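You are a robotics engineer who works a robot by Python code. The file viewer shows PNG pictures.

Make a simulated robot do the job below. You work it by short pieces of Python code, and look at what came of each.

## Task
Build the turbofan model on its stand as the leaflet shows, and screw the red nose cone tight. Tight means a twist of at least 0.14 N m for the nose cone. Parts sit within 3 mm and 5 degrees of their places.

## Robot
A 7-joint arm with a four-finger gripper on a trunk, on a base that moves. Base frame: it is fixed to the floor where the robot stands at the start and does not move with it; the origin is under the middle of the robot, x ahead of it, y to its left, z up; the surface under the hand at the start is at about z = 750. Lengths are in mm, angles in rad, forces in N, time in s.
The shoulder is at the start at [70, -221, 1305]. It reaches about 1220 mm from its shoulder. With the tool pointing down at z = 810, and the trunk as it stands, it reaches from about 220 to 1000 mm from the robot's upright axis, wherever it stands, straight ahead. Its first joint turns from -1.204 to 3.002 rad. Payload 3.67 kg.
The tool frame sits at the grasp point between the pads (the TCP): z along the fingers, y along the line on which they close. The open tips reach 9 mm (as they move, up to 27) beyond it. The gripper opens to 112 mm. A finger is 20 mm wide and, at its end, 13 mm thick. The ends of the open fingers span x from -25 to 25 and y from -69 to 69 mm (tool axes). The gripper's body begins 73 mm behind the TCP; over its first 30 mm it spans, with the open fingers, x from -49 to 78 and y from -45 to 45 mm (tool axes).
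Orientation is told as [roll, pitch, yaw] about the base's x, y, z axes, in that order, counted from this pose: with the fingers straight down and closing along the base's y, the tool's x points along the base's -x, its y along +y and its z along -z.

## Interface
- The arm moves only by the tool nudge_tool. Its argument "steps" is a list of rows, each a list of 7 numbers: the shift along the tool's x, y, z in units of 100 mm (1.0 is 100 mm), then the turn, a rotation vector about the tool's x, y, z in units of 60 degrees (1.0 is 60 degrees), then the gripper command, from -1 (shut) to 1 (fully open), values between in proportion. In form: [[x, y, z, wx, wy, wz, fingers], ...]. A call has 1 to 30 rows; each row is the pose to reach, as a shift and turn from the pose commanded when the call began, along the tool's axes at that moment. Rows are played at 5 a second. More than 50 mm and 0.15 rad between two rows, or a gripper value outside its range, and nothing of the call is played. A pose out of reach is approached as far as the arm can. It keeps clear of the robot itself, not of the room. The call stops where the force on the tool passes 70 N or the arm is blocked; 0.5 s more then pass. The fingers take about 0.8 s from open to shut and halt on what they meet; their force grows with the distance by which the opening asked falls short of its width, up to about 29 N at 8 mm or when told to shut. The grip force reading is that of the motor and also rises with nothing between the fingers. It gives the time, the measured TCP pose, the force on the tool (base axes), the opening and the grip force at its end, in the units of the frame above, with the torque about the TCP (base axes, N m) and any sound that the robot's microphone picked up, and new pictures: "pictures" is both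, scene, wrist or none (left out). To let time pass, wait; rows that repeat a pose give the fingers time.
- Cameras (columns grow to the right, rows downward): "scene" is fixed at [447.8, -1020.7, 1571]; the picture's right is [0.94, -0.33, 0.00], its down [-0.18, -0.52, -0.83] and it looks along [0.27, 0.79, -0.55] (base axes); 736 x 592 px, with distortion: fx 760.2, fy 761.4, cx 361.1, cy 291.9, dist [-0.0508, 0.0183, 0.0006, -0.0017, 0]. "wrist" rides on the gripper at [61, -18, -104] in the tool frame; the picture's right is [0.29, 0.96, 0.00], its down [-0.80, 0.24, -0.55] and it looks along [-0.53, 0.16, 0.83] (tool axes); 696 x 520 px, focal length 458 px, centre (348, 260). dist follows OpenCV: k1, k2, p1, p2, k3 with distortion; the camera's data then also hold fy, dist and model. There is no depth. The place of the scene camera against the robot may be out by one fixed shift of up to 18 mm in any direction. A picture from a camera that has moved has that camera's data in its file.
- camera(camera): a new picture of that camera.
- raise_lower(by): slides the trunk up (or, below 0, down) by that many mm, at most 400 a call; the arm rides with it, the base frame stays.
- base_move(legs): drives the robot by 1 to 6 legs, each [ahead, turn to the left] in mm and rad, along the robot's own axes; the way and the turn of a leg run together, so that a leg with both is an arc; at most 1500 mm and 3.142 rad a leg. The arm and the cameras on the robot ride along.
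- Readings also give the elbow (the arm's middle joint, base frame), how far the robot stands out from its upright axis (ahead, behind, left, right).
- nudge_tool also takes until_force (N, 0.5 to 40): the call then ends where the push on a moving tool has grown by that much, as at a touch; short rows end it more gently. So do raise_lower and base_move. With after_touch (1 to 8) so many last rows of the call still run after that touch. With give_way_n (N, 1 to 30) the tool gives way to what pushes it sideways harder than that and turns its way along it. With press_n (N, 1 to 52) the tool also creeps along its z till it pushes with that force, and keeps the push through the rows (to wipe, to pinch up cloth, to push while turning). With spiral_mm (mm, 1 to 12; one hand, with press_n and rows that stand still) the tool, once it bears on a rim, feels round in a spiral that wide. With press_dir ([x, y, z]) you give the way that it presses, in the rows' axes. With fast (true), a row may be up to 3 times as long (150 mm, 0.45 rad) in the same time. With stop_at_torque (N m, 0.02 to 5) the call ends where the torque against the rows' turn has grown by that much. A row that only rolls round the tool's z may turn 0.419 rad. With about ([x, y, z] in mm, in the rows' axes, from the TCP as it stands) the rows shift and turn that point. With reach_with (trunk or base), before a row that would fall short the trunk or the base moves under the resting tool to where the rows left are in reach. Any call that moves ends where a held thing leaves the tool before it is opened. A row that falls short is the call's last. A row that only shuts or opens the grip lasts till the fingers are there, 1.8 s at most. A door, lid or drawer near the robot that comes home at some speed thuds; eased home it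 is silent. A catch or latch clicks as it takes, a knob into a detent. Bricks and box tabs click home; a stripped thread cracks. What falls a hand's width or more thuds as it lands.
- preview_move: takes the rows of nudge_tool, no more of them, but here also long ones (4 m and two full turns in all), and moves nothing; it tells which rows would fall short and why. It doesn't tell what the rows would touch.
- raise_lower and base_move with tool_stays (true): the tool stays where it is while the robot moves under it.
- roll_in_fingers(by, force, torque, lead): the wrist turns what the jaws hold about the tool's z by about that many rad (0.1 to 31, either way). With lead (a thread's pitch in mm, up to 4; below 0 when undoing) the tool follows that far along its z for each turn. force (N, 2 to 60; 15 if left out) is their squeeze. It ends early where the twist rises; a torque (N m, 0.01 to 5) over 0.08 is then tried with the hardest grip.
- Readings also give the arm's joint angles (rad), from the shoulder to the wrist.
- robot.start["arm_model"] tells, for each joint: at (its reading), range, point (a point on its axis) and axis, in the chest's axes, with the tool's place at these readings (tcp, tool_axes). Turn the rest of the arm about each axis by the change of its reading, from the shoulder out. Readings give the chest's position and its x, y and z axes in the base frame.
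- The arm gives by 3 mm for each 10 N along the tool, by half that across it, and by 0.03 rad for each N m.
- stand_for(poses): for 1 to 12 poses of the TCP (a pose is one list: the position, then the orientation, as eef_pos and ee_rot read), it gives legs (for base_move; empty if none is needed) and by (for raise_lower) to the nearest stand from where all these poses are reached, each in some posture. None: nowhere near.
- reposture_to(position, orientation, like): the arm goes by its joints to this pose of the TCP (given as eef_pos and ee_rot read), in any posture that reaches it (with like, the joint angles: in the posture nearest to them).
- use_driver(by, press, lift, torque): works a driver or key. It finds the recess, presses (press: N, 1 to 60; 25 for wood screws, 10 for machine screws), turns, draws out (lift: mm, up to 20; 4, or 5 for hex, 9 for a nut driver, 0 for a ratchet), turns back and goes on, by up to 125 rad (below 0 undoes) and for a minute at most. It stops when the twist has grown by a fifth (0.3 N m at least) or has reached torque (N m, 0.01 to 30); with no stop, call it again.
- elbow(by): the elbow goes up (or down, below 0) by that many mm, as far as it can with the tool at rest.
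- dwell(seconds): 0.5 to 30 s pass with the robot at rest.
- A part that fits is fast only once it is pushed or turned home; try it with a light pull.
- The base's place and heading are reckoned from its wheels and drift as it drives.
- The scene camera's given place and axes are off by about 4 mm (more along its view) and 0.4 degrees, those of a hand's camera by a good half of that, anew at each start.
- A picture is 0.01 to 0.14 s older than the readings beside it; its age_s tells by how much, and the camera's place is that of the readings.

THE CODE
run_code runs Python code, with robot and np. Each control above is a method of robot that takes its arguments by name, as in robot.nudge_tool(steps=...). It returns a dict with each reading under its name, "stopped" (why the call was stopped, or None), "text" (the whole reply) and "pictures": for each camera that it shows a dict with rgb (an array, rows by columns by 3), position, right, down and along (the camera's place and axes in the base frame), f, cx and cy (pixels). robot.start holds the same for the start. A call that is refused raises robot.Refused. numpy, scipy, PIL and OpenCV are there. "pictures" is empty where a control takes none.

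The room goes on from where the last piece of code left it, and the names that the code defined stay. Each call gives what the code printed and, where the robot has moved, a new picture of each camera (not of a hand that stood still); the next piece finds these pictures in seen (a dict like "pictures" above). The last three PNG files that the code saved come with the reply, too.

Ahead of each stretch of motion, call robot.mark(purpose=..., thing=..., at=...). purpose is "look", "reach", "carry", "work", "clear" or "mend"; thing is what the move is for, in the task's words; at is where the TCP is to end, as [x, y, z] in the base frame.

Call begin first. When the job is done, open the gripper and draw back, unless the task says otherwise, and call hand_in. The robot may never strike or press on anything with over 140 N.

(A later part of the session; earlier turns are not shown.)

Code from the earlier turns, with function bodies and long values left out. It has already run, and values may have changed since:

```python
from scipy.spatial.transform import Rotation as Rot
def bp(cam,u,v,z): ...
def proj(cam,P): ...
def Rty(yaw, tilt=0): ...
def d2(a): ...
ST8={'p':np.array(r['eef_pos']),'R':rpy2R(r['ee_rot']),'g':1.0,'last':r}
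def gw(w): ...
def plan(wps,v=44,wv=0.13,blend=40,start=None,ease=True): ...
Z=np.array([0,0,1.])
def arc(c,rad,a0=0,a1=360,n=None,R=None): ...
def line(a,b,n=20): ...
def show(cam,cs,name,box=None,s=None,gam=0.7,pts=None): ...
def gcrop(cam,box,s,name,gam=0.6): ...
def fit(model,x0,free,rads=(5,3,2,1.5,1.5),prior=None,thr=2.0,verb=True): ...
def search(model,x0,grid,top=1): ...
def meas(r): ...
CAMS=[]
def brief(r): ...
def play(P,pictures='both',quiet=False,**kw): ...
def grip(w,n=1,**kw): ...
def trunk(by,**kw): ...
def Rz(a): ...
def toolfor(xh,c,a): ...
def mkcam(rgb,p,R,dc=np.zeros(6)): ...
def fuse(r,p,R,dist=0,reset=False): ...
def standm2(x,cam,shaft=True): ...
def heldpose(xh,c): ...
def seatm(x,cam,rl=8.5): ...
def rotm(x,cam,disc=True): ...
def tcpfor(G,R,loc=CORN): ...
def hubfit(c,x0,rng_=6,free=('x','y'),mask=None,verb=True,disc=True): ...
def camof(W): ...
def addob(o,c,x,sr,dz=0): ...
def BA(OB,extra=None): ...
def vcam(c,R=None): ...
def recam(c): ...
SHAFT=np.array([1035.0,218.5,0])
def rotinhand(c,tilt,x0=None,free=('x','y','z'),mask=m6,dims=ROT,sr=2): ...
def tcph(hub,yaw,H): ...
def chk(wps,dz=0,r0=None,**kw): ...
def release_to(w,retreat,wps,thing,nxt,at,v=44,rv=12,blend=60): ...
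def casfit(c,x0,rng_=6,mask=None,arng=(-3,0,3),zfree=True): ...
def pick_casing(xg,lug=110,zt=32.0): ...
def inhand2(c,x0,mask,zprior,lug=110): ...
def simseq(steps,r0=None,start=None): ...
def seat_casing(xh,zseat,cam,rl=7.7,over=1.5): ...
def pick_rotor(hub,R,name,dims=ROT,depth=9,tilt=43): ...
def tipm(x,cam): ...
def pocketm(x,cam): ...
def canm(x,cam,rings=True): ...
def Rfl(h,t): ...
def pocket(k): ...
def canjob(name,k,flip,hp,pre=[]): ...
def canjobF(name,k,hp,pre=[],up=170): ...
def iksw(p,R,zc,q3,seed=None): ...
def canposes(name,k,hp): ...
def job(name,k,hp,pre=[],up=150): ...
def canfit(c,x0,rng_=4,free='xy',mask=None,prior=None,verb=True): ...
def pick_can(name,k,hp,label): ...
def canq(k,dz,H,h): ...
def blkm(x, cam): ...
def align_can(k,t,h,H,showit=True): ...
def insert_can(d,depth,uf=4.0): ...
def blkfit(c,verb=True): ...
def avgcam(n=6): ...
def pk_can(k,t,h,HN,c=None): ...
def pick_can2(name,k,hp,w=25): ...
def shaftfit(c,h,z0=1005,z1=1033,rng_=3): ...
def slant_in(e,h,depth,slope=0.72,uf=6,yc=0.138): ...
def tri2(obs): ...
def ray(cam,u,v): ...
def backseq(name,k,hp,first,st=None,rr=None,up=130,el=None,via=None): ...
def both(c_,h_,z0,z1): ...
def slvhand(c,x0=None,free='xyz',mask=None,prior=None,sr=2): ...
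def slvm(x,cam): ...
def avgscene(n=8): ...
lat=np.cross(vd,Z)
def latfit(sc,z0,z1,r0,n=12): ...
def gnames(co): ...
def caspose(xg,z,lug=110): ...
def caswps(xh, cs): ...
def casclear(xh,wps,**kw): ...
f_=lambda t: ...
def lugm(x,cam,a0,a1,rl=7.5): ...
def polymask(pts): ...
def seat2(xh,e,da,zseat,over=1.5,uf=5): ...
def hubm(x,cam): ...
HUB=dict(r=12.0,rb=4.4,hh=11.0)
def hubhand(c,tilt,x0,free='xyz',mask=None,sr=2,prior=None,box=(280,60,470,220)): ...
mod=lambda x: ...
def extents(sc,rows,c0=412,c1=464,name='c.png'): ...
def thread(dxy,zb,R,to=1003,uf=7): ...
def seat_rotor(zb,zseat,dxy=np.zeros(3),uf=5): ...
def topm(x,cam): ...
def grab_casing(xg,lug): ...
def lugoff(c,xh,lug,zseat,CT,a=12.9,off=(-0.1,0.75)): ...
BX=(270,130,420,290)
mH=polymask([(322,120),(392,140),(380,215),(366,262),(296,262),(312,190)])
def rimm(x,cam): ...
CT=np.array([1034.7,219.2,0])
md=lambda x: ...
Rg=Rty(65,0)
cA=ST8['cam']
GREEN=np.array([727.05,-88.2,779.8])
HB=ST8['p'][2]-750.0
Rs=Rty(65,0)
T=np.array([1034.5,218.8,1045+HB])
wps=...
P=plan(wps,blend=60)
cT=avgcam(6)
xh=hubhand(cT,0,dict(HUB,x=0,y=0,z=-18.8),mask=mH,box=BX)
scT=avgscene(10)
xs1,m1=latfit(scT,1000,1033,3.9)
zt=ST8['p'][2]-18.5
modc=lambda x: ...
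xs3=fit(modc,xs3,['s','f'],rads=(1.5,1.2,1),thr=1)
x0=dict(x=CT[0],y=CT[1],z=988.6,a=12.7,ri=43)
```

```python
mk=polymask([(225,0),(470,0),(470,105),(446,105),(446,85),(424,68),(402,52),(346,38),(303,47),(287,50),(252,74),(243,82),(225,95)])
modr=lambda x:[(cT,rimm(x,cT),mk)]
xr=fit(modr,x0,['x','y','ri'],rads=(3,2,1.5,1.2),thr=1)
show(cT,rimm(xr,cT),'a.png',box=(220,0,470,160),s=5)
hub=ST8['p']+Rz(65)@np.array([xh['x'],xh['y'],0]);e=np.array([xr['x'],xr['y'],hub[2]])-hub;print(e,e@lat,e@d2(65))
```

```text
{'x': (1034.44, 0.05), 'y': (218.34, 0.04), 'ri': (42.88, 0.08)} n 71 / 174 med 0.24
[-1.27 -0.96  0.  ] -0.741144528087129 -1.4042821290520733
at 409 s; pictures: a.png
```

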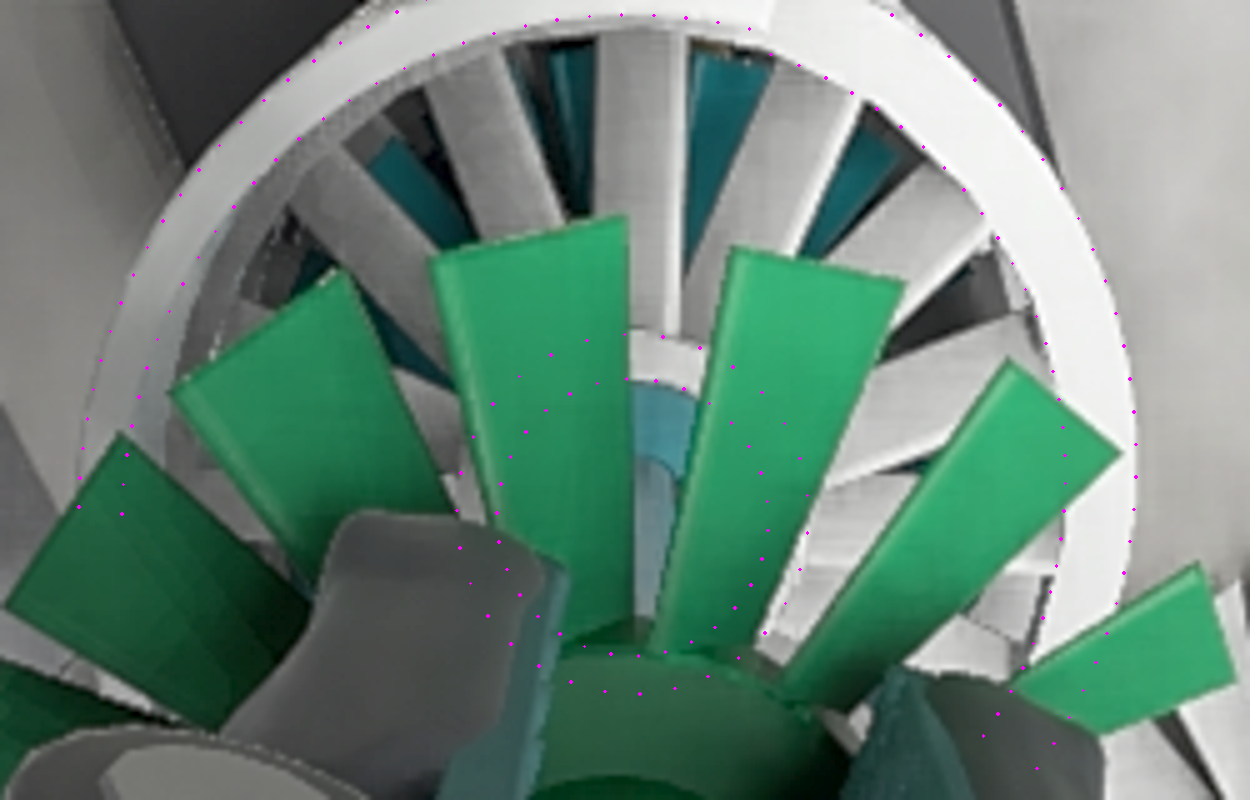

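```python
robot.mark(purpose="carry",thing="green rotor",at=[1034.5,219.2,959.2+HB])
zb=ST8['p'][2]-HB;print(zb)
r=thread(np.array([-1.35,-0.9,0]),zb,Rs,to=1003)
```

```text
1043.9196669787284
t 413.0 p [1034.4   219.23 1051.21] rpy [ 0.  0. 65.] inn [-0.58 -0.26  2.04] [-0.06 -0.12 -0.07] F [3.5, 2.4, 0.2] T [0.06, -0.09, -0.01] w 19.8 ff 28.9 elb [829.1, -180.9, 1448.3] q [2.152, 0.702, 0.803, 1.728, -1.169, -1.173, 0.044] sh 1241.3
bottom z 1003.0
at 413 s; pictures: scene, wrist
```

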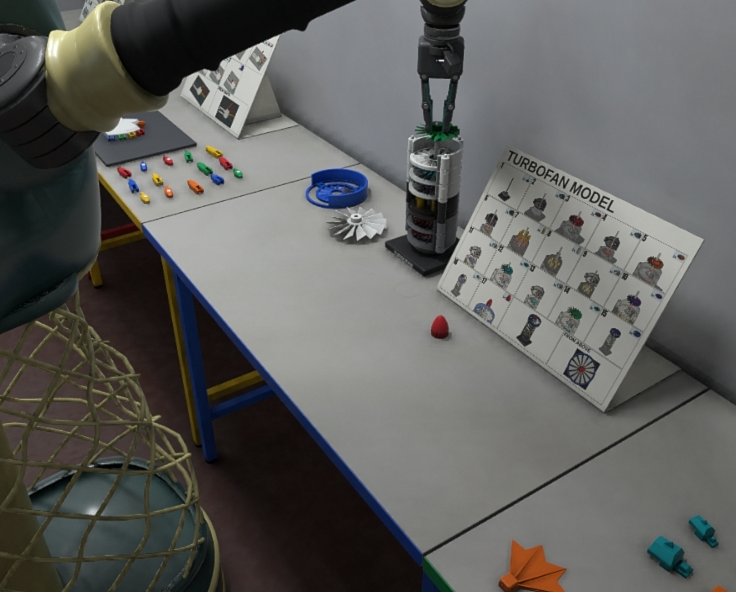

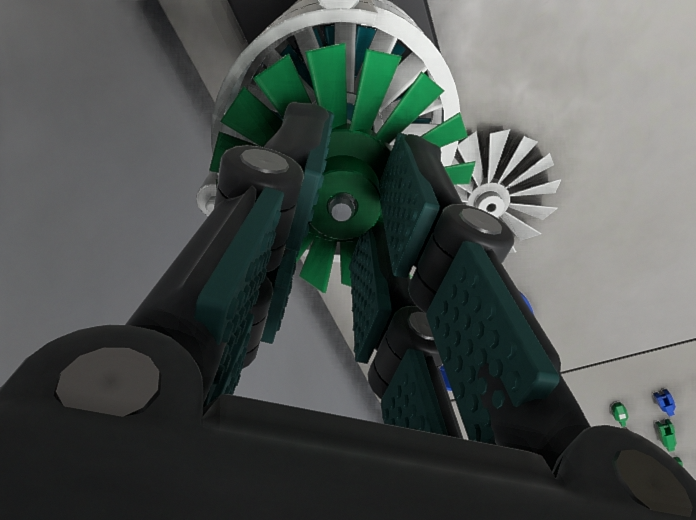

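```python
r=trunk(-33,until_force=10)
if not r['stopped']:
    F=np.array(r['ft_force']);dxy=np.r_[np.clip(F[:2]*0.15,-0.8,0.8),0]
    r=seat_rotor(ST8['p'][2]-HB,959.2,dxy)
```

```text
t 415.5 p [1034.4   219.23 1018.21] rpy [ 0.  0. 65.] inn [ 0.17 -1.03  3.02] [ 0.02 -0.15 -0.11] F [3.6, 2.7, 2.4] T [0.03, -0.04, 0.01] w 19.8 ff 29.1 elb [829.2, -179.4, 1410.4] q [2.147, 0.705, 0.812, 1.728, -1.175, -1.178, 0.045] sh 1209.3
t 417.7 p [1035.61  218.42 1009.37] rpy [-0.05  0.19 64.89] inn [ 0.67 -1.22  4.48] [-0.19  0.03 -0.11] F [0.2, 1.4, 0.6] T [0.02, 0.01, -0.01] w 19.8 ff 28.7 elb [830.0, -181.6, 1408.9] q [2.135, 0.7, 0.801, 1.724, -1.178, -1.162, 0.045] sh 1209.3
   > stopped in row 8: the force on the tool changed by as much as was asked; the commanded pose now lies on the row's line, as far along as the tool got
bottom z 961.1609603586151
at 418 s; pictures: scene, wrist
```

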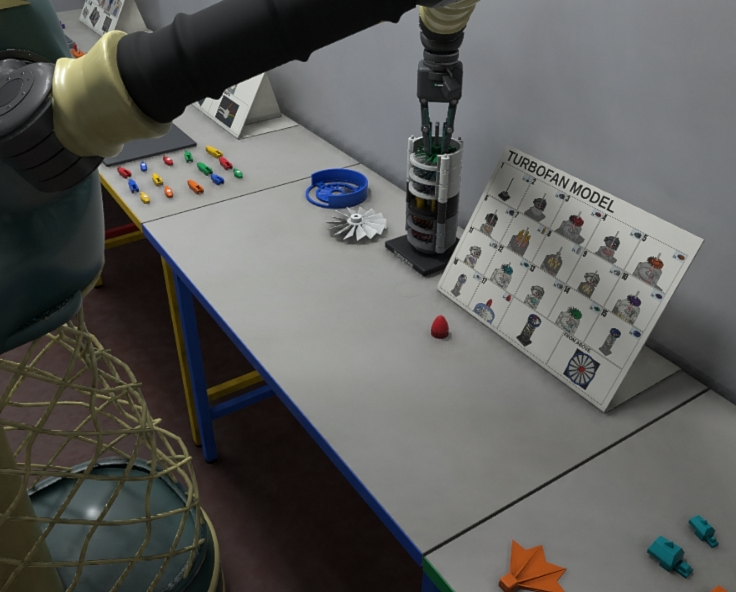

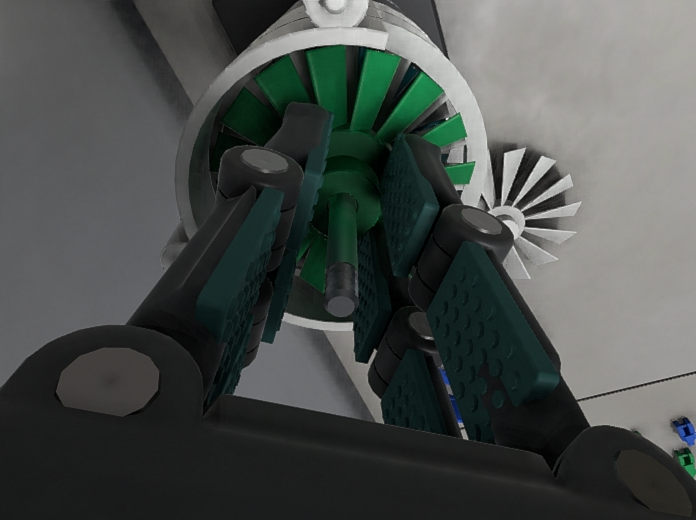

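```python
cS=avgcam(6)
mk=polymask([(165,20),(500,20),(500,200),(475,200),(475,115),(445,85),(405,46),(345,50),(290,56),(250,80),(215,120),(205,200),(165,220)])
rim2=lambda x:[arc([x['x'],x['y'],x['z']],46,x['a']-123,x['a']+20,60),arc([x['x'],x['y'],x['z']],49.8,x['a']-98,x['a']-12,40),arc(np.array([x['x'],x['y'],x['z']-24]),49.8,x['a']+150,x['a']+232,40),arc([x['x'],x['y'],x['z']],46,x['a']+45,x['a']+80,12),arc([x['x'],x['y'],x['z']],49.8,x['a']+45,x['a']+80,12)]
mk|=polymask([(285,305),(355,318),(355,340),(280,330)])
modr=lambda x:[(cS,rim2(x),mk)]
x1=dict(x=ST8['p'][0],y=ST8['p'][1],z=988.6,a=12.7)
x1=search(modr,x1,{'x':np.arange(-2,2.1,.5),'y':np.arange(-2,2.1,.5),'z':np.arange(-3,3.1,1)})
x1=fit(modr,x1,['x','y','z'],rads=(2,1.5,1.2),thr=1)
show(cS,rim2(x1),'b.png',box=(160,0,510,350),s=3)
xh=hubhand(cS,0,dict(HUB,x=0,y=0,z=-18.5),mask=mH,box=BX)
print(ST8['p'],x1['z']-ST8['p'][2])
```

```text
search [(427, [np.float64(0.5), np.float64(0.5), 1.0]), (426, [np.float64(0.0), np.float64(0.5), 2.0]), (419, [np.float64(0.0), np.float64(0.5), 1.0])]
{'x': (1035.71, 0.02), 'y': (218.93, 0.02), 'z': (989.88, 0.07)} n 122 / 164 med 0.26
search [(145, [-1.0, -0.5, 0.5]), (143, [-0.5, 0.0, -1.0]), (143, [-1.0, -0.5, 1.0])]
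{'x': (-1.01, 0.14), 'y': (-0.44, 0.06), 'z': (-17.8, 0.31)} n 60 / 96 med 0.22
[1035.61  218.42 1009.37] -19.496285039191434
at 418 s; pictures: b.png, a.png
```

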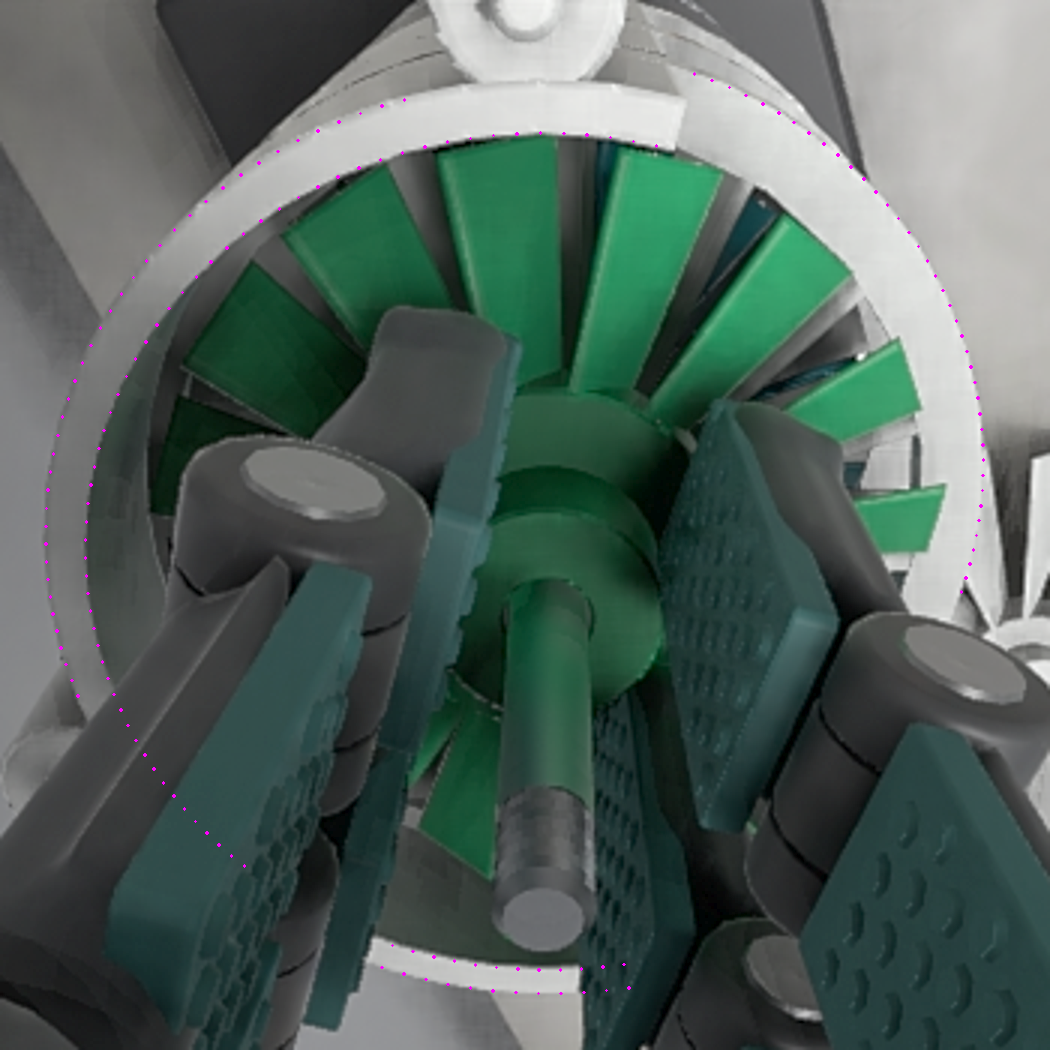

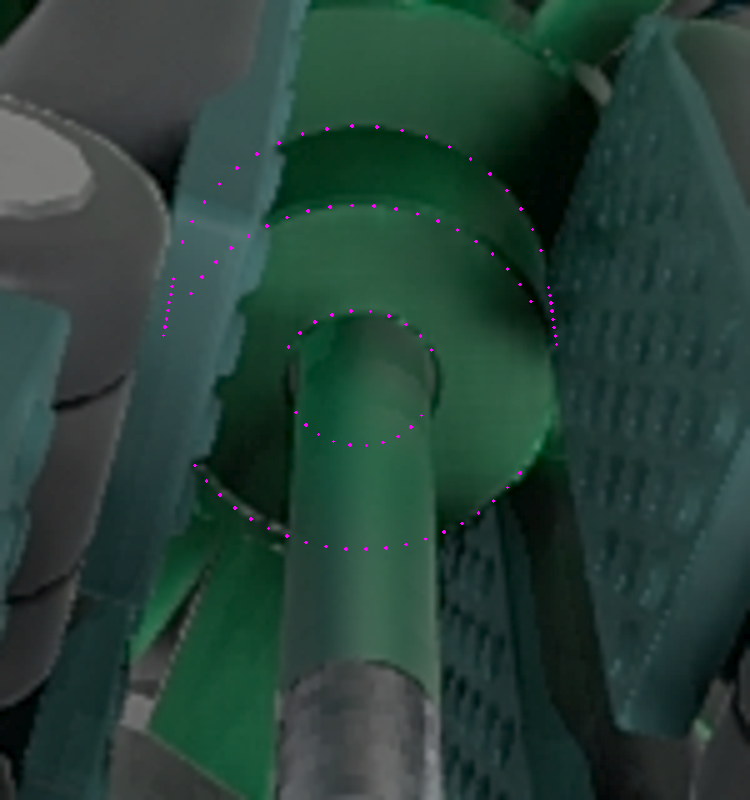

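```python
scB=avgscene(16);gcrop(scB,(298,160,378,215),14,'a.png',0.7)
gcrop(cA,(295,310,405,412),10,'b.png',0.7)
BL=np.array([930,543,765.])
L=[]
for i,c in enumerate(CAMS):
    d=BL-c['position'];zc=d@c['along']
    if zc>0:
        u,v=proj(c,BL)[0]
        if 0<u<696 and 0<v<440: L.append((round(np.linalg.norm(d)),i,round(u),round(v),int(c['rgb'][int(v),int(u),2])-int(c['rgb'][int(v),int(u),0])))
print(sorted(L)[:60])
```

```text
[(354, 36, 597, 387, 34), (355, 37, 596, 388, 68), (363, 35, 586, 353, 87), (459, 61, 566, 101, -100), (464, 60, 571, 85, -148), (502, 53, 467, 316, 16), (507, 52, 467, 308, 15), (509, 116, 494, 385, 3), (517, 115, 490, 377, 2), (531, 132, 486, 364, 5), (539, 131, 483, 355, 15), (553, 51, 454, 286, 18), (554, 70, 399, 203, 15), (554, 71, 399, 203, 16), (556, 69, 404, 184, 15), (558, 114, 476, 335, 18), (560, 130, 475, 335, 17), (567, 72, 419, 127, 80), (579, 124, 370, 435, 0), (587, 113, 468, 312, 15), (587, 129, 469, 313, 17), (593, 123, 364, 421, 4), (610, 63, 447, 218, 10), (610, 64, 447, 218, -3), (612, 62, 452, 200, 0), (631, 65, 475, 118, 87), (635, 106, 368, 378, 1), (635, 122, 362, 379, 1), (679, 55, 315, 189, -1), (679, 56, 316, 188, -1), (682, 54, 320, 171, -2), (704, 57, 342, 87, 100), (714, 125, 354, 361, 0), (880, 93, 178, 282, 19), (880, 94, 172, 294, 0), (880, 95, 172, 294, 1), (901, 96, 193, 227, -1), (1051, 78, 533, 367, 15), (1051, 79, 532, 367, 14), (1055, 77, 535, 354, 12), (1074, 80, 539, 297, 75)]
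at 418 s; pictures: a.png, b.png
```

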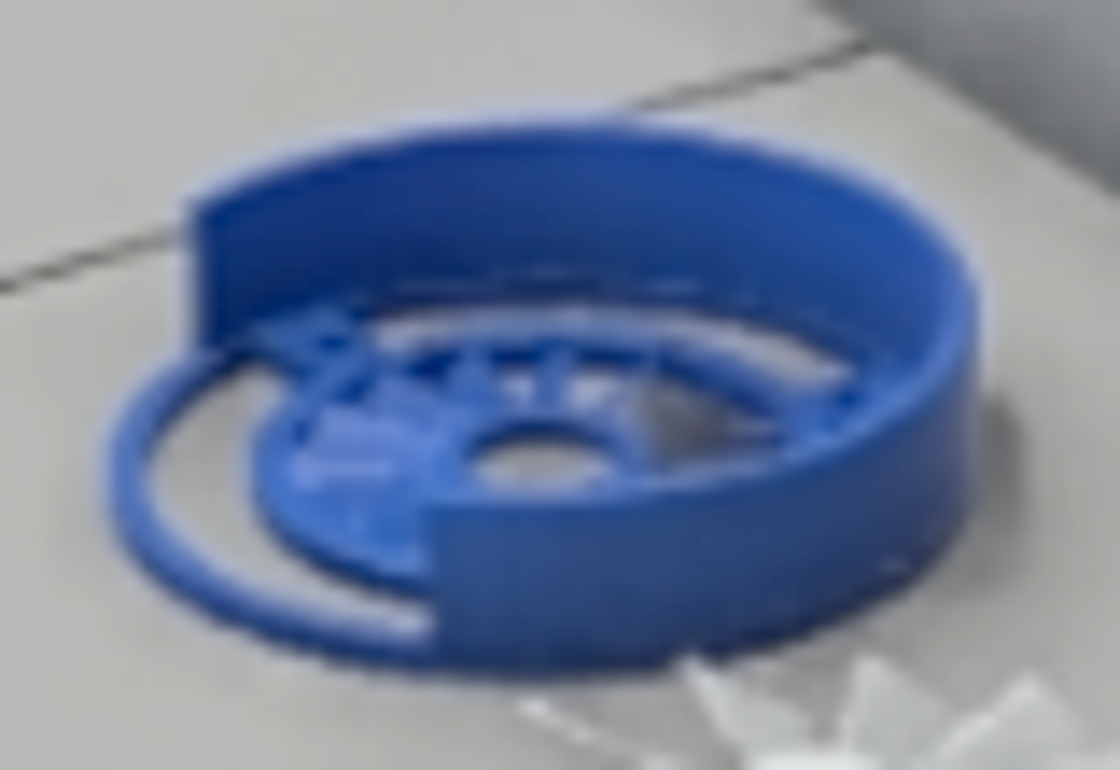

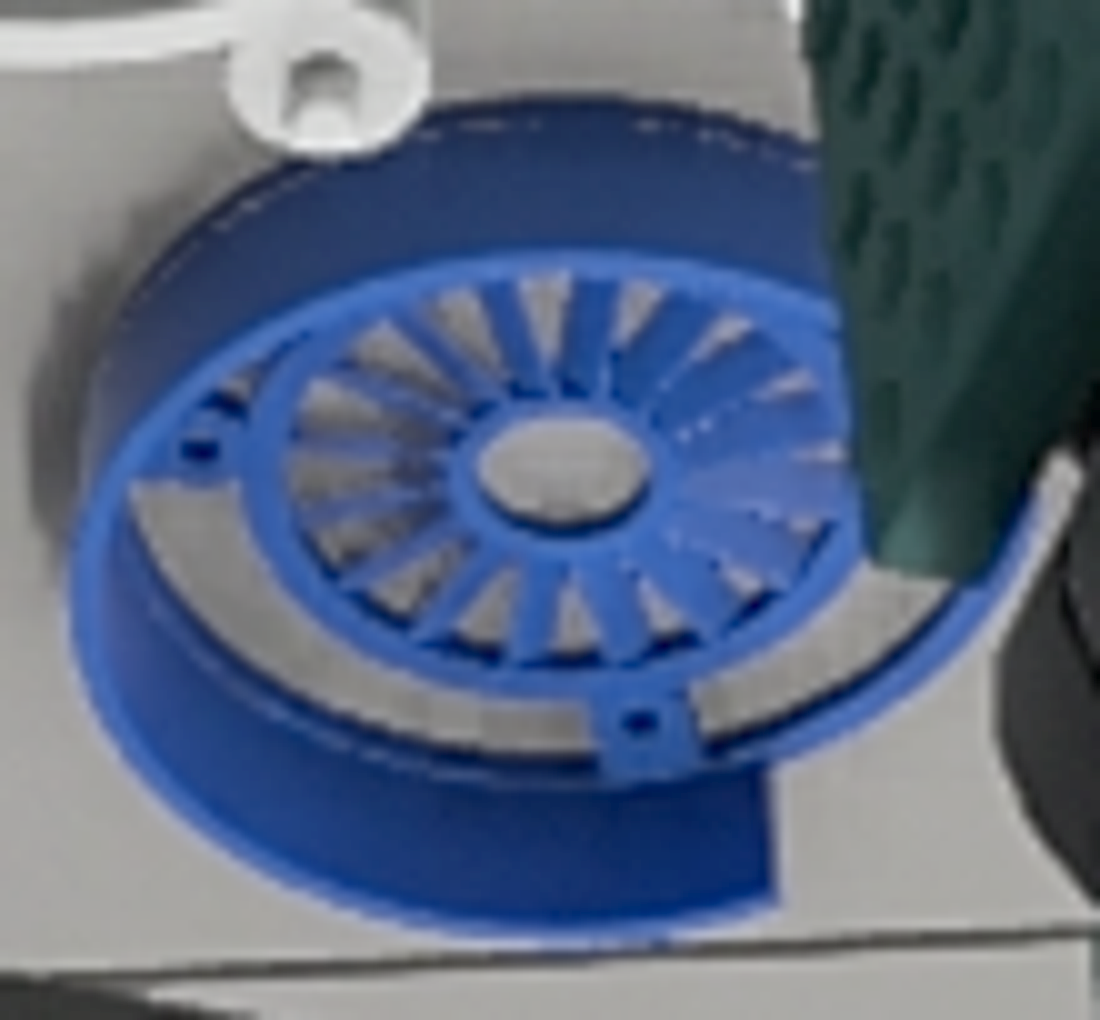

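```python
def blum(x,cam,parts='wrhl'):
    Rp=Rot.from_rotvec(np.radians([x.get('rx',0),x.get('ry',0),0])).as_matrix()
    c=np.array([x['x'],x['y'],x['z']]);a=x['a'];H=Z*x['H'];hf=Z*x['hf']
    w=Rp.T@(np.array(cam['position'])-c);aw=np.degrees(np.arctan2(w[1],w[0]));D=np.hypot(w[0],w[1]);W=x['W']
    cs=[]
    if 'w' in parts:
        cs+=[arc(H,x['Ro'],a-W+2,a+W-2,70),arc(H,x['Ri'],a-W+2,a+W-2,70)]
        for k in(1,-1):
            cs.append(line(H+x['Ri']*d2(a+k*W),H+x['Ro']*d2(a+k*W),3))
    if 'r' in parts:
        cs+=[arc(hf,x['Ro'],a+W+5,a+355-W,30),arc(hf,x['Rb'],a+W+5,a+355-W,30),arc(hf,x['R2'],a+120,a+240,26),arc(hf,x['R2'],a+12,a+98,18),arc(hf,x['R2'],a-98,a-12,18)]
    if 'h' in parts: cs+=[arc(hf,x['Rh'],n=30)]
    if 'l' in parts:
        for k in(0,1,-1):
            b=a+k*110;cs.append(arc(Z*x['hl']+56*d2(b),x['rl'],n=14))
            for s in(1,-1): cs.append(line(Z*x['hl']+52*d2(b)+s*x['bw']*d2(b+90),Z*x['hl']+62*d2(b)+s*x['bw']*d2(b+90),5))
    return [(P@Rp.T+c,T@Rp.T) for P,T in cs]
h0=bp(cA,295+56.3,310+46.8,755);l0=bp(cA,295+19.8,310+44.8,755);l1=bp(cA,295+63.8,310+72,755)
print(h0,np.linalg.norm(l0-h0),np.degrees(np.arctan2(*(l0-h0)[1::-1])),np.linalg.norm(l1-h0),np.degrees(np.arctan2(*(l1-h0)[1::-1])))
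xb=dict(x=h0[0],y=h0[1],z=750.,a=float(np.degrees(np.arctan2(*(l0-h0)[1::-1]))),H=35.,hf=5.,hl=5.,W=122.,Ro=70.,Ri=66.,Rb=64.,R2=50.,Rh=13.5,rl=3.3,bw=8.)
mkA=polymask([(295,326),(340,326),(340,315),(376,315),(380,370),(396,370),(396,412),(295,412)])
mod=lambda x:[(cA,blum(x,cA),mkA)]
xb=search(mod,xb,{'H':np.arange(-6,6.1,1),'Ro':[-2,-1,0,1,2],'Ri':[-2,-1,0,1,2]})
xb=fit(mod,xb,['x','y','a','H','Ro','Ri','Rb','R2','Rh','W'],rads=(2,1.5,1.2,1.0),thr=1)
show(cA,blum(xb,cA),'b.png',box=(295,310,405,412),s=10)
show(scB,blum(xb,scB),'a.png',box=(298,160,378,215),s=14)
show(CAMS[35],blum(xb,CAMS[35]),'c.png')
```

```text
[934.17 545.2  755.  ] 56.23639728093045 5.065072039545582 58.61705120295431 111.90796800738013
code21:9: RuntimeWarning: invalid value encountered in divide
  a=np.array(a,float);b=np.array(b,float);t=np.linspace(0,1,n)[:,None];return a+(b-a)*t,np.tile((b-a)/np.linalg.norm(b-a),(n,1))
search [(807, [-6.0, 2.0, 2.0]), (792, [-5.0, 0.0, 2.0]), (783, [-6.0, 1.0, 1.0])]
{'x': (934.61, 0.12), 'y': (546.9, 0.17), 'a': (2.84, 0.24), 'H': (28.51, 0.22), 'Ro': (70.57, 0.18), 'Ri': (70.58, 0.18), 'Rb': (63.94, 0.42), 'R2': (49.74, 0.16), 'Rh': (13.74, 0.2), 'W': (125.17, 0.42)} n 217 / 370 med 0.17
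at 418 s; pictures: b.png, a.png, c.png
```

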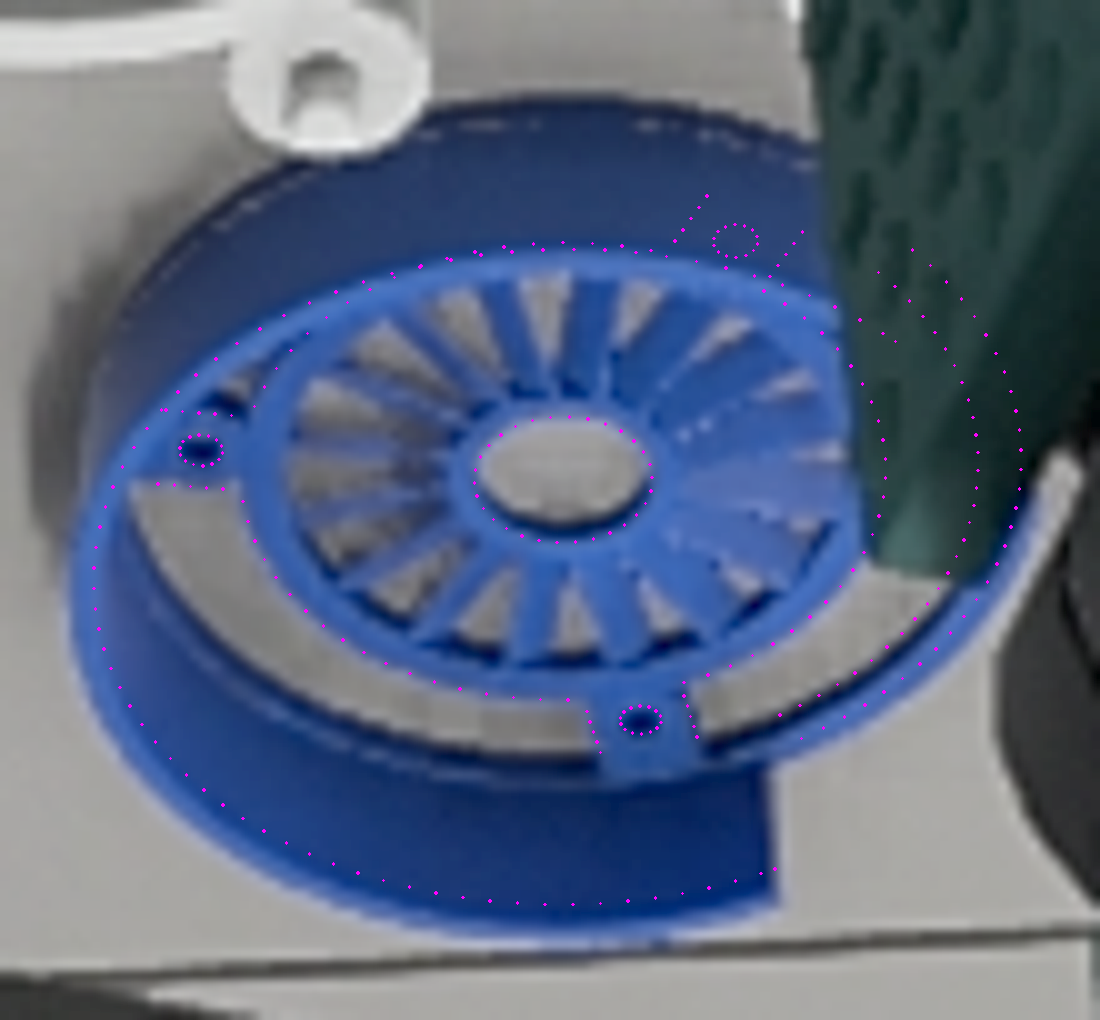

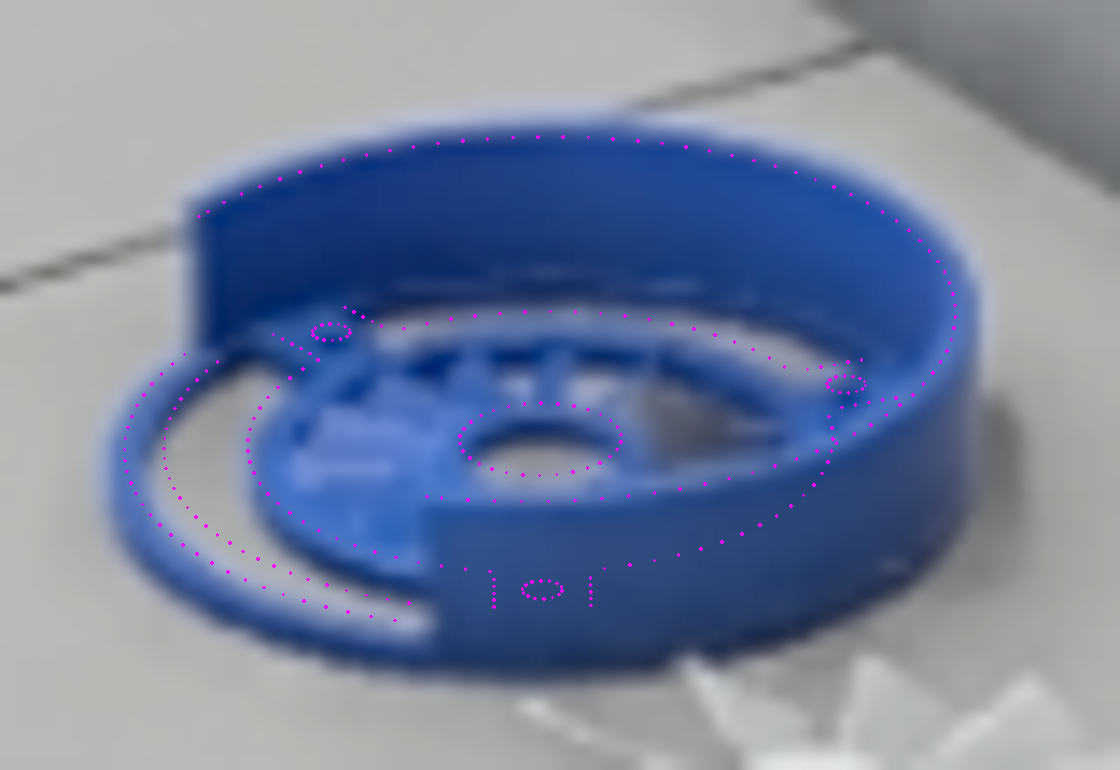

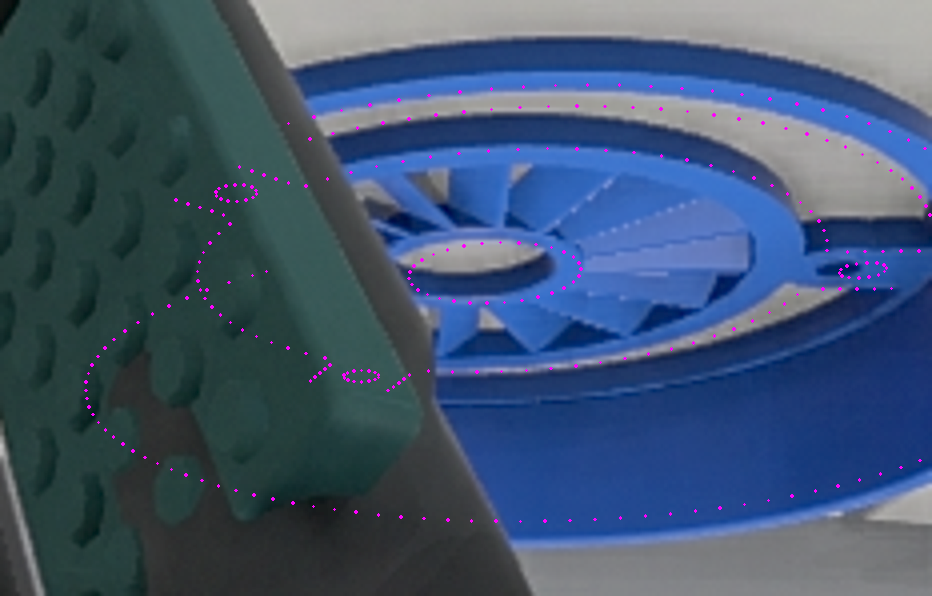

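```python
xb.update(Ro=74.,Ri=70.,Rb=68.,H=31.5,W=124.)
xb=fit(mod,xb,['x','y','a','H','Ro','Ri','Rb','R2','Rh','W'],rads=(1.2,1.0,1.0),thr=1)
show(cA,blum(xb,cA),'b.png',box=(295,310,405,412),s=10)
mods=lambda x:[(scB,blum(x,scB,'w')+blum(x,scB,'r')[:3]+[arc([x['x'],x['y'],750],x['Ro'],200,300,20)])]
xs_=fit(mods,xb,['x','y','H','Ro','Ri'],rads=(1.5,1.2,1.0),thr=1)
show(scB,mods(xs_)[0][1],'a.png',box=(298,160,378,215),s=14)
```

```text
{'x': (934.43, 0.1), 'y': (546.82, 0.16), 'a': (2.65, 0.26), 'H': (33.12, 0.21), 'Ro': (74.04, 0.12), 'Ri': (69.96, 0.19), 'Rb': (68.06, 0.29), 'R2': (49.78, 0.16), 'Rh': (13.71, 0.19), 'W': (125.87, 0.44)} n 255 / 370 med 0.18
{'x': (932.95, 0.22), 'y': (540.03, 0.46), 'H': (32.78, 0.29), 'Ro': (73.1, 0.2), 'Ri': (71.89, 0.46)} n 199 / 252 med 0.17
at 418 s; pictures: b.png, a.png
```

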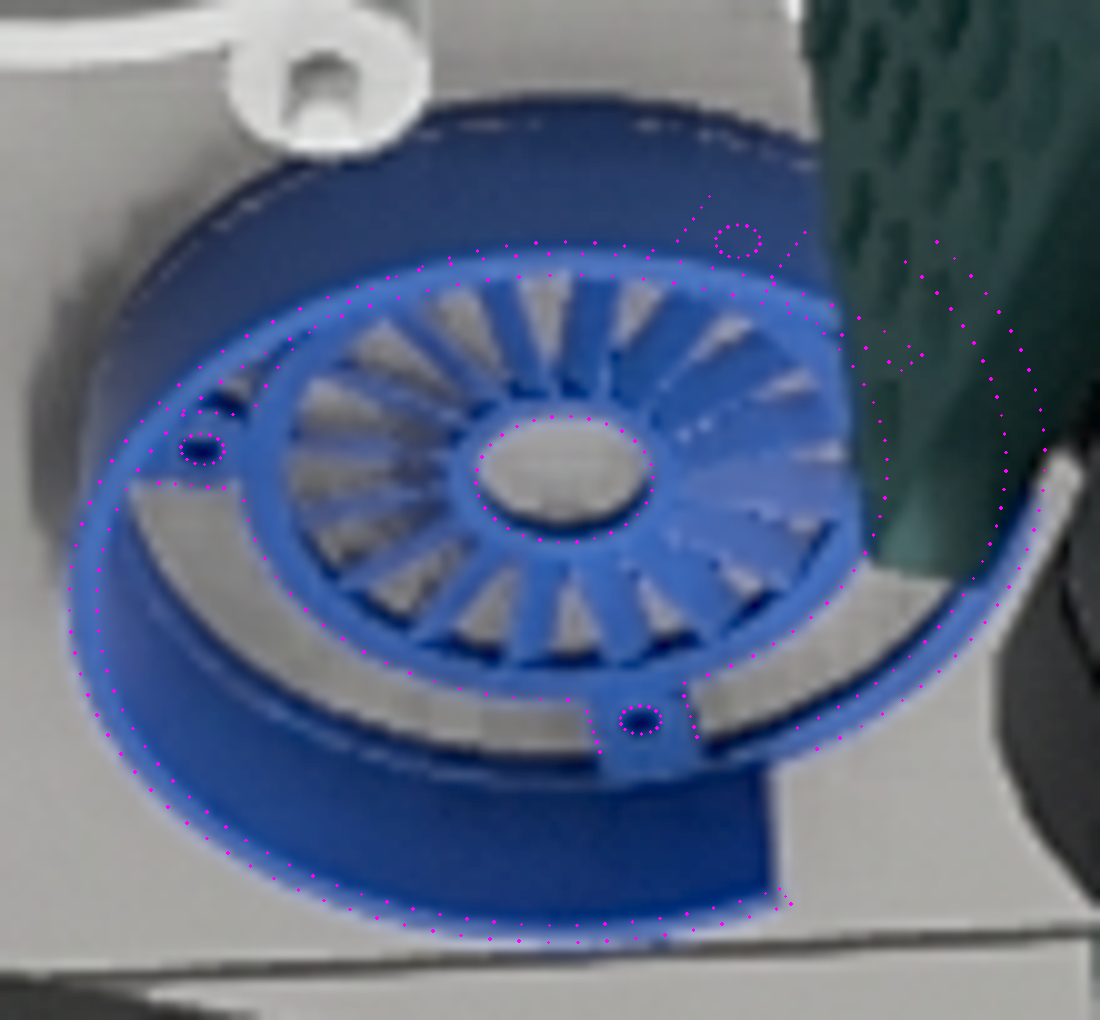

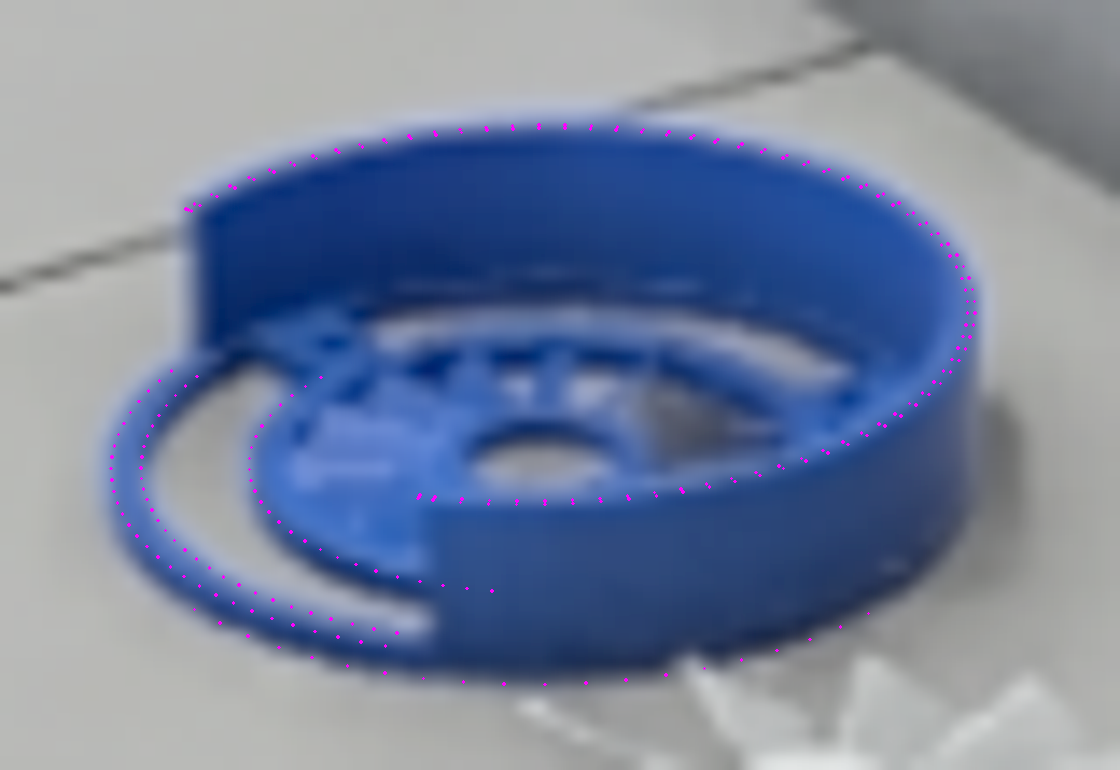

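```python
RB=69.6;PH=70
def blupose(x,z): return np.array([x['x'],x['y'],z])+RB*d2(x['a']+PH),Rty(x['a']+PH-90)
xb.update(Ro=74.,Ri=70.,Rb=68.,H=33.,W=125.,R2=49.8,Rh=13.5,y=546.)
pb,Rb_=blupose(xb,836.)
p,R=ST8['p'],ST8['R']
ret=[(p+Z*24,R,gw(34)),(p+Z*58+16*d2(65),R,gw(34))]
wps=[(p+Z*75+60*d2(80),Rty(52),gw(34)),(pb+Z*70+np.array([15,-50,0]),Rb_,gw(34)),(pb,Rb_,gw(34))]
xT=dict(xb,x=CT[0],y=CT[1],a=12.7);pT,RT=blupose(xT,1045+38.5)
rr,st=simseq([('go',ret),('go',wps),('go',[(pb-Z*47.5,Rb_,None)]),('go',[(pb+Z*60,Rb_,None),(pT+np.array([-30,110,5]),RT,None),(pT,RT,None)]),('go',[(pT-Z*56,RT,None)])])
cv=mkcam(np.zeros((520,696,3),np.uint8),pb,Rb_);cv['rgb']=CAMS[-8]['rgb']
print([(i,np.round(c['p']).tolist()) for i,c in list(enumerate(CAMS))[-12:]])
cv['rgb']=cA['rgb'];show(cv,blum(xb,cv),'a.png',box=(0,0,696,520),s=1.5)
cv=mkcam(cA['rgb'],pb-Z*47.5,Rb_);show(cv,blum(xb,cv),'b.png',box=(0,0,696,520),s=1.5)
P=plan(ret+wps);print([np.round(a[0]).tolist() for a in P])
```

```text
2 rows; elbow max (759, -366, 1431) min (758, -375, 1421) end (759, -366, 1431) q [ 2.18  0.68  0.84  1.68 -1.12 -1.24  0.02] margins [0.79 1.08 1.73 0.8  1.71 0.77 2.97] err 0.0
15 rows; elbow max (782, -306, 1445) min (846, 25, 1312) end (846, 25, 1312) q [ 1.82 -0.08  0.72  1.15 -0.87 -0.96  1.59] margins [0.78 0.32 1.73 0.85 1.76 0.77 1.41] err 0.0
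2 rows; elbow max (847, 29, 1295) min (849, 34, 1278) end (849, 34, 1278) q [ 1.76 -0.1   0.7   1.11 -0.89 -0.93  1.59] margins [1.18 0.3  1.85 1.07 1.98 1.06 1.41] err 0.0
14 rows; elbow max (777, -254, 1486) min (848, 29, 1294) end (766, -288, 1484) q [ 2.26  0.5   0.7   1.61 -0.93 -1.14  1.22] margins [0.71 0.31 1.8  0.91 1.93 0.86 1.41] err 0.0
2 rows; elbow max (774, -286, 1473) min (782, -283, 1462) end (782, -283, 1462) q [ 2.2   0.5   0.68  1.62 -0.97 -1.07  1.24] margins [0.74 0.9  1.88 0.89 1.89 0.9  1.76] err 0.0
[(121, [587.0, 294.0, 842.0]), (122, [1026.0, 144.0, 1082.0]), (123, [1026.0, 145.0, 1016.0]), (124, [1025.0, 144.0, 992.0]), (125, [1020.0, 99.0, 1151.0]), (126, [727.0, -89.0, 847.0]), (127, [727.0, -88.0, 798.0]), (128, [727.0, -89.0, 798.0]), (129, [1036.0, 220.0, 1092.0]), (130, [1034.0, 219.0, 1053.0]), (131, [1035.0, 218.0, 1021.0]), (132, [1036.0, 218.0, 1009.0])]
[[1036.0, 220.0, 1033.0], [1042.0, 237.0, 1067.0], [1045.0, 261.0, 1078.0], [1042.0, 289.0, 1075.0], [1035.0, 318.0, 1059.0], [1027.0, 348.0, 1040.0], [1019.0, 378.0, 1021.0], [1011.0, 408.0, 1002.0], [1003.0, 438.0, 984.0], [995.0, 469.0, 965.0], [987.0, 499.0, 946.0], [979.0, 529.0, 927.0], [971.0, 558.0, 906.0], [964.0, 584.0, 876.0], [958.0, 603.0, 850.0], [955.0, 612.0, 836.0]]
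at 418 s; pictures: a.png, b.png
```

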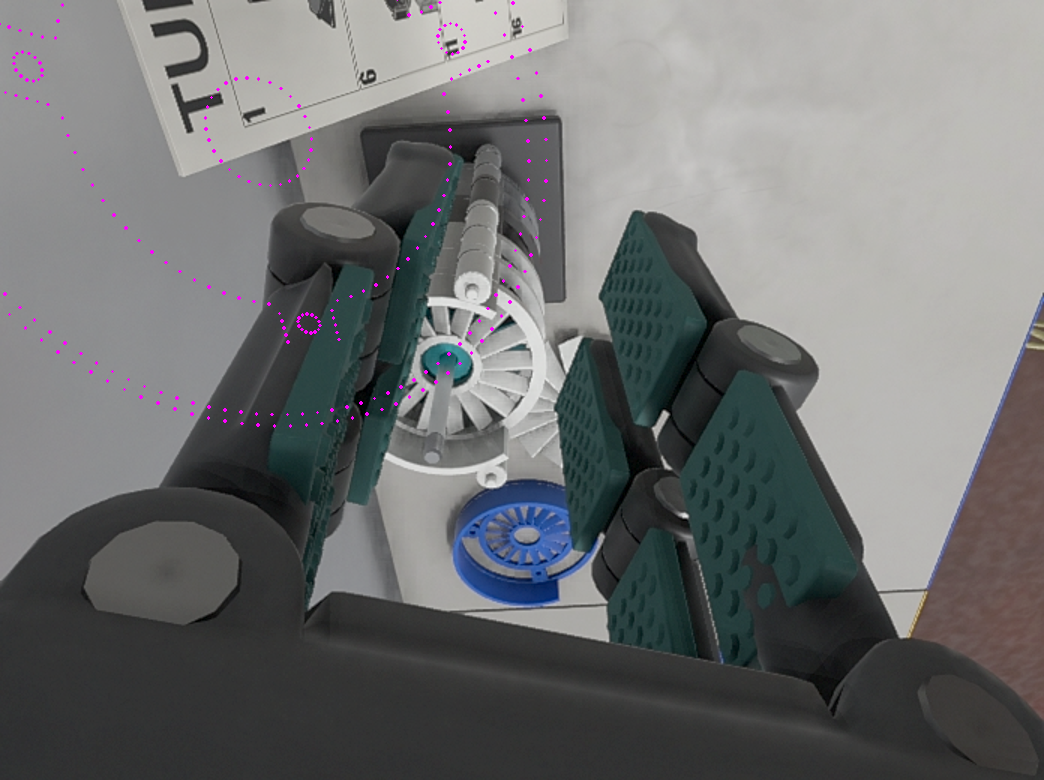

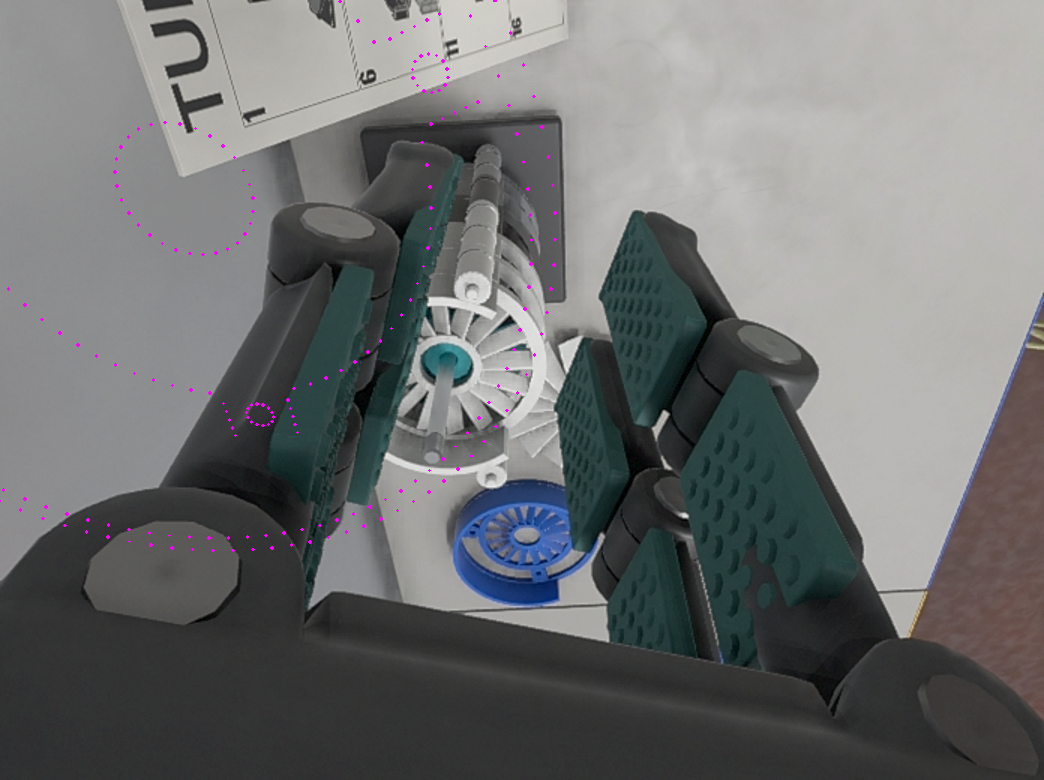

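```python
PH=80
pb,Rb_=blupose(xb,836.)
wps=[(p+Z*75+60*d2(80),Rty(54),gw(34)),(pb+Z*130+np.array([12,-45,0]),Rb_,gw(34)),(pb+Z*80,Rb_,gw(34))]
xT=dict(xb,x=CT[0],y=CT[1],a=12.7);pT,RT=blupose(xT,1045+38.5)
rr,st=simseq([('go',ret),('go',wps),('trunk',-80),('go',[(pb-Z*47.5,Rb_,None)]),('go',[(pb+Z*60,Rb_,None),(pT+np.array([-30,110,5]),RT,None),(pT,RT,None)]),('go',[(pT-Z*56,RT,None)])])
r=release_to(33,ret,wps,"green rotor","blue fan casing",pb-Z*47.5,rv=12,blend=60)
if not r['stopped']: r=trunk(-80)
```

```text
2 rows; elbow max (759, -366, 1431) min (758, -375, 1421) end (759, -366, 1431) q [ 2.18  0.68  0.84  1.68 -1.12 -1.24  0.02] margins [0.79 1.08 1.73 0.8  1.71 0.77 2.97] err 0.0
13 rows; elbow max (797, -263, 1447) min (836, 10, 1364) end (836, 10, 1364) q [ 1.92 -0.05  0.78  1.21 -0.86 -1.03  1.44] margins [0.79 0.35 1.72 0.86 1.76 0.77 1.56] err 0.0
trunk -80 elbow z 1284.0
2 rows; elbow max (839, 14, 1270) min (842, 18, 1255) end (842, 18, 1255) q [ 1.87 -0.07  0.76  1.19 -0.88 -0.99  1.45] margins [1.07 0.33 1.8  1.16 1.98 1.   1.56] err 0.0
14 rows; elbow max (765, -235, 1431) min (840, 14, 1268) end (744, -301, 1427) q [ 2.32  0.53  0.77  1.59 -0.91 -1.27  1.05] margins [0.64 0.34 1.73 0.92 1.95 0.74 1.56] err 0.0
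2 rows; elbow max (751, -301, 1417) min (758, -300, 1408) end (758, -300, 1408) q [ 2.27  0.53  0.74  1.63 -0.95 -1.19  1.08] margins [0.67 0.93 1.81 0.89 1.91 0.78 1.93] err 0.0
t 418.2 p [1034.96  218.23 1009.13] rpy [ 0.    0.21 64.9 ] inn [-1.81 -0.52 -0.67] [0.01 0.11 0.02] F [0.6, 0.4, 0.2] T [0.0, -0.04, -0.02] w 32.7 ff 0.0 elb [830.0, -181.6, 1408.9] q [2.135, 0.7, 0.801, 1.726, -1.178, -1.162, 0.045] sh 1209.2
   > mean force: [-0.06, 0.02, 0.44]
t 422.5 p [942.31 615.84 916.59] rpy [-0.03 -0.01 -7.26] inn [-1.55  1.23  0.89] [-0.09 -0.01  0.27] F [0.6, 0.0, -0.1] T [0.01, 0.0, 0.01] w 32.7 ff 0.1 elb [805.2, 214.1, 1364.7] q [1.925, -0.059, 0.778, 1.21, -0.85, -1.03, 1.436] sh 1208.7
t 424.1 p [941.95 615.97 837.46] rpy [-0.   -0.02 -7.2 ] inn [-0.83  0.28  1.98] [ 0.1  -0.07  0.21] F [1.0, -0.3, 0.3] T [0.01, 0.02, 0.02] w 32.7 ff 0.1 elb [808.9, 212.3, 1288.6] q [1.925, -0.058, 0.782, 1.211, -0.853, -1.03, 1.438] sh 1131.2
at 424 s; pictures: scene, wrist
```

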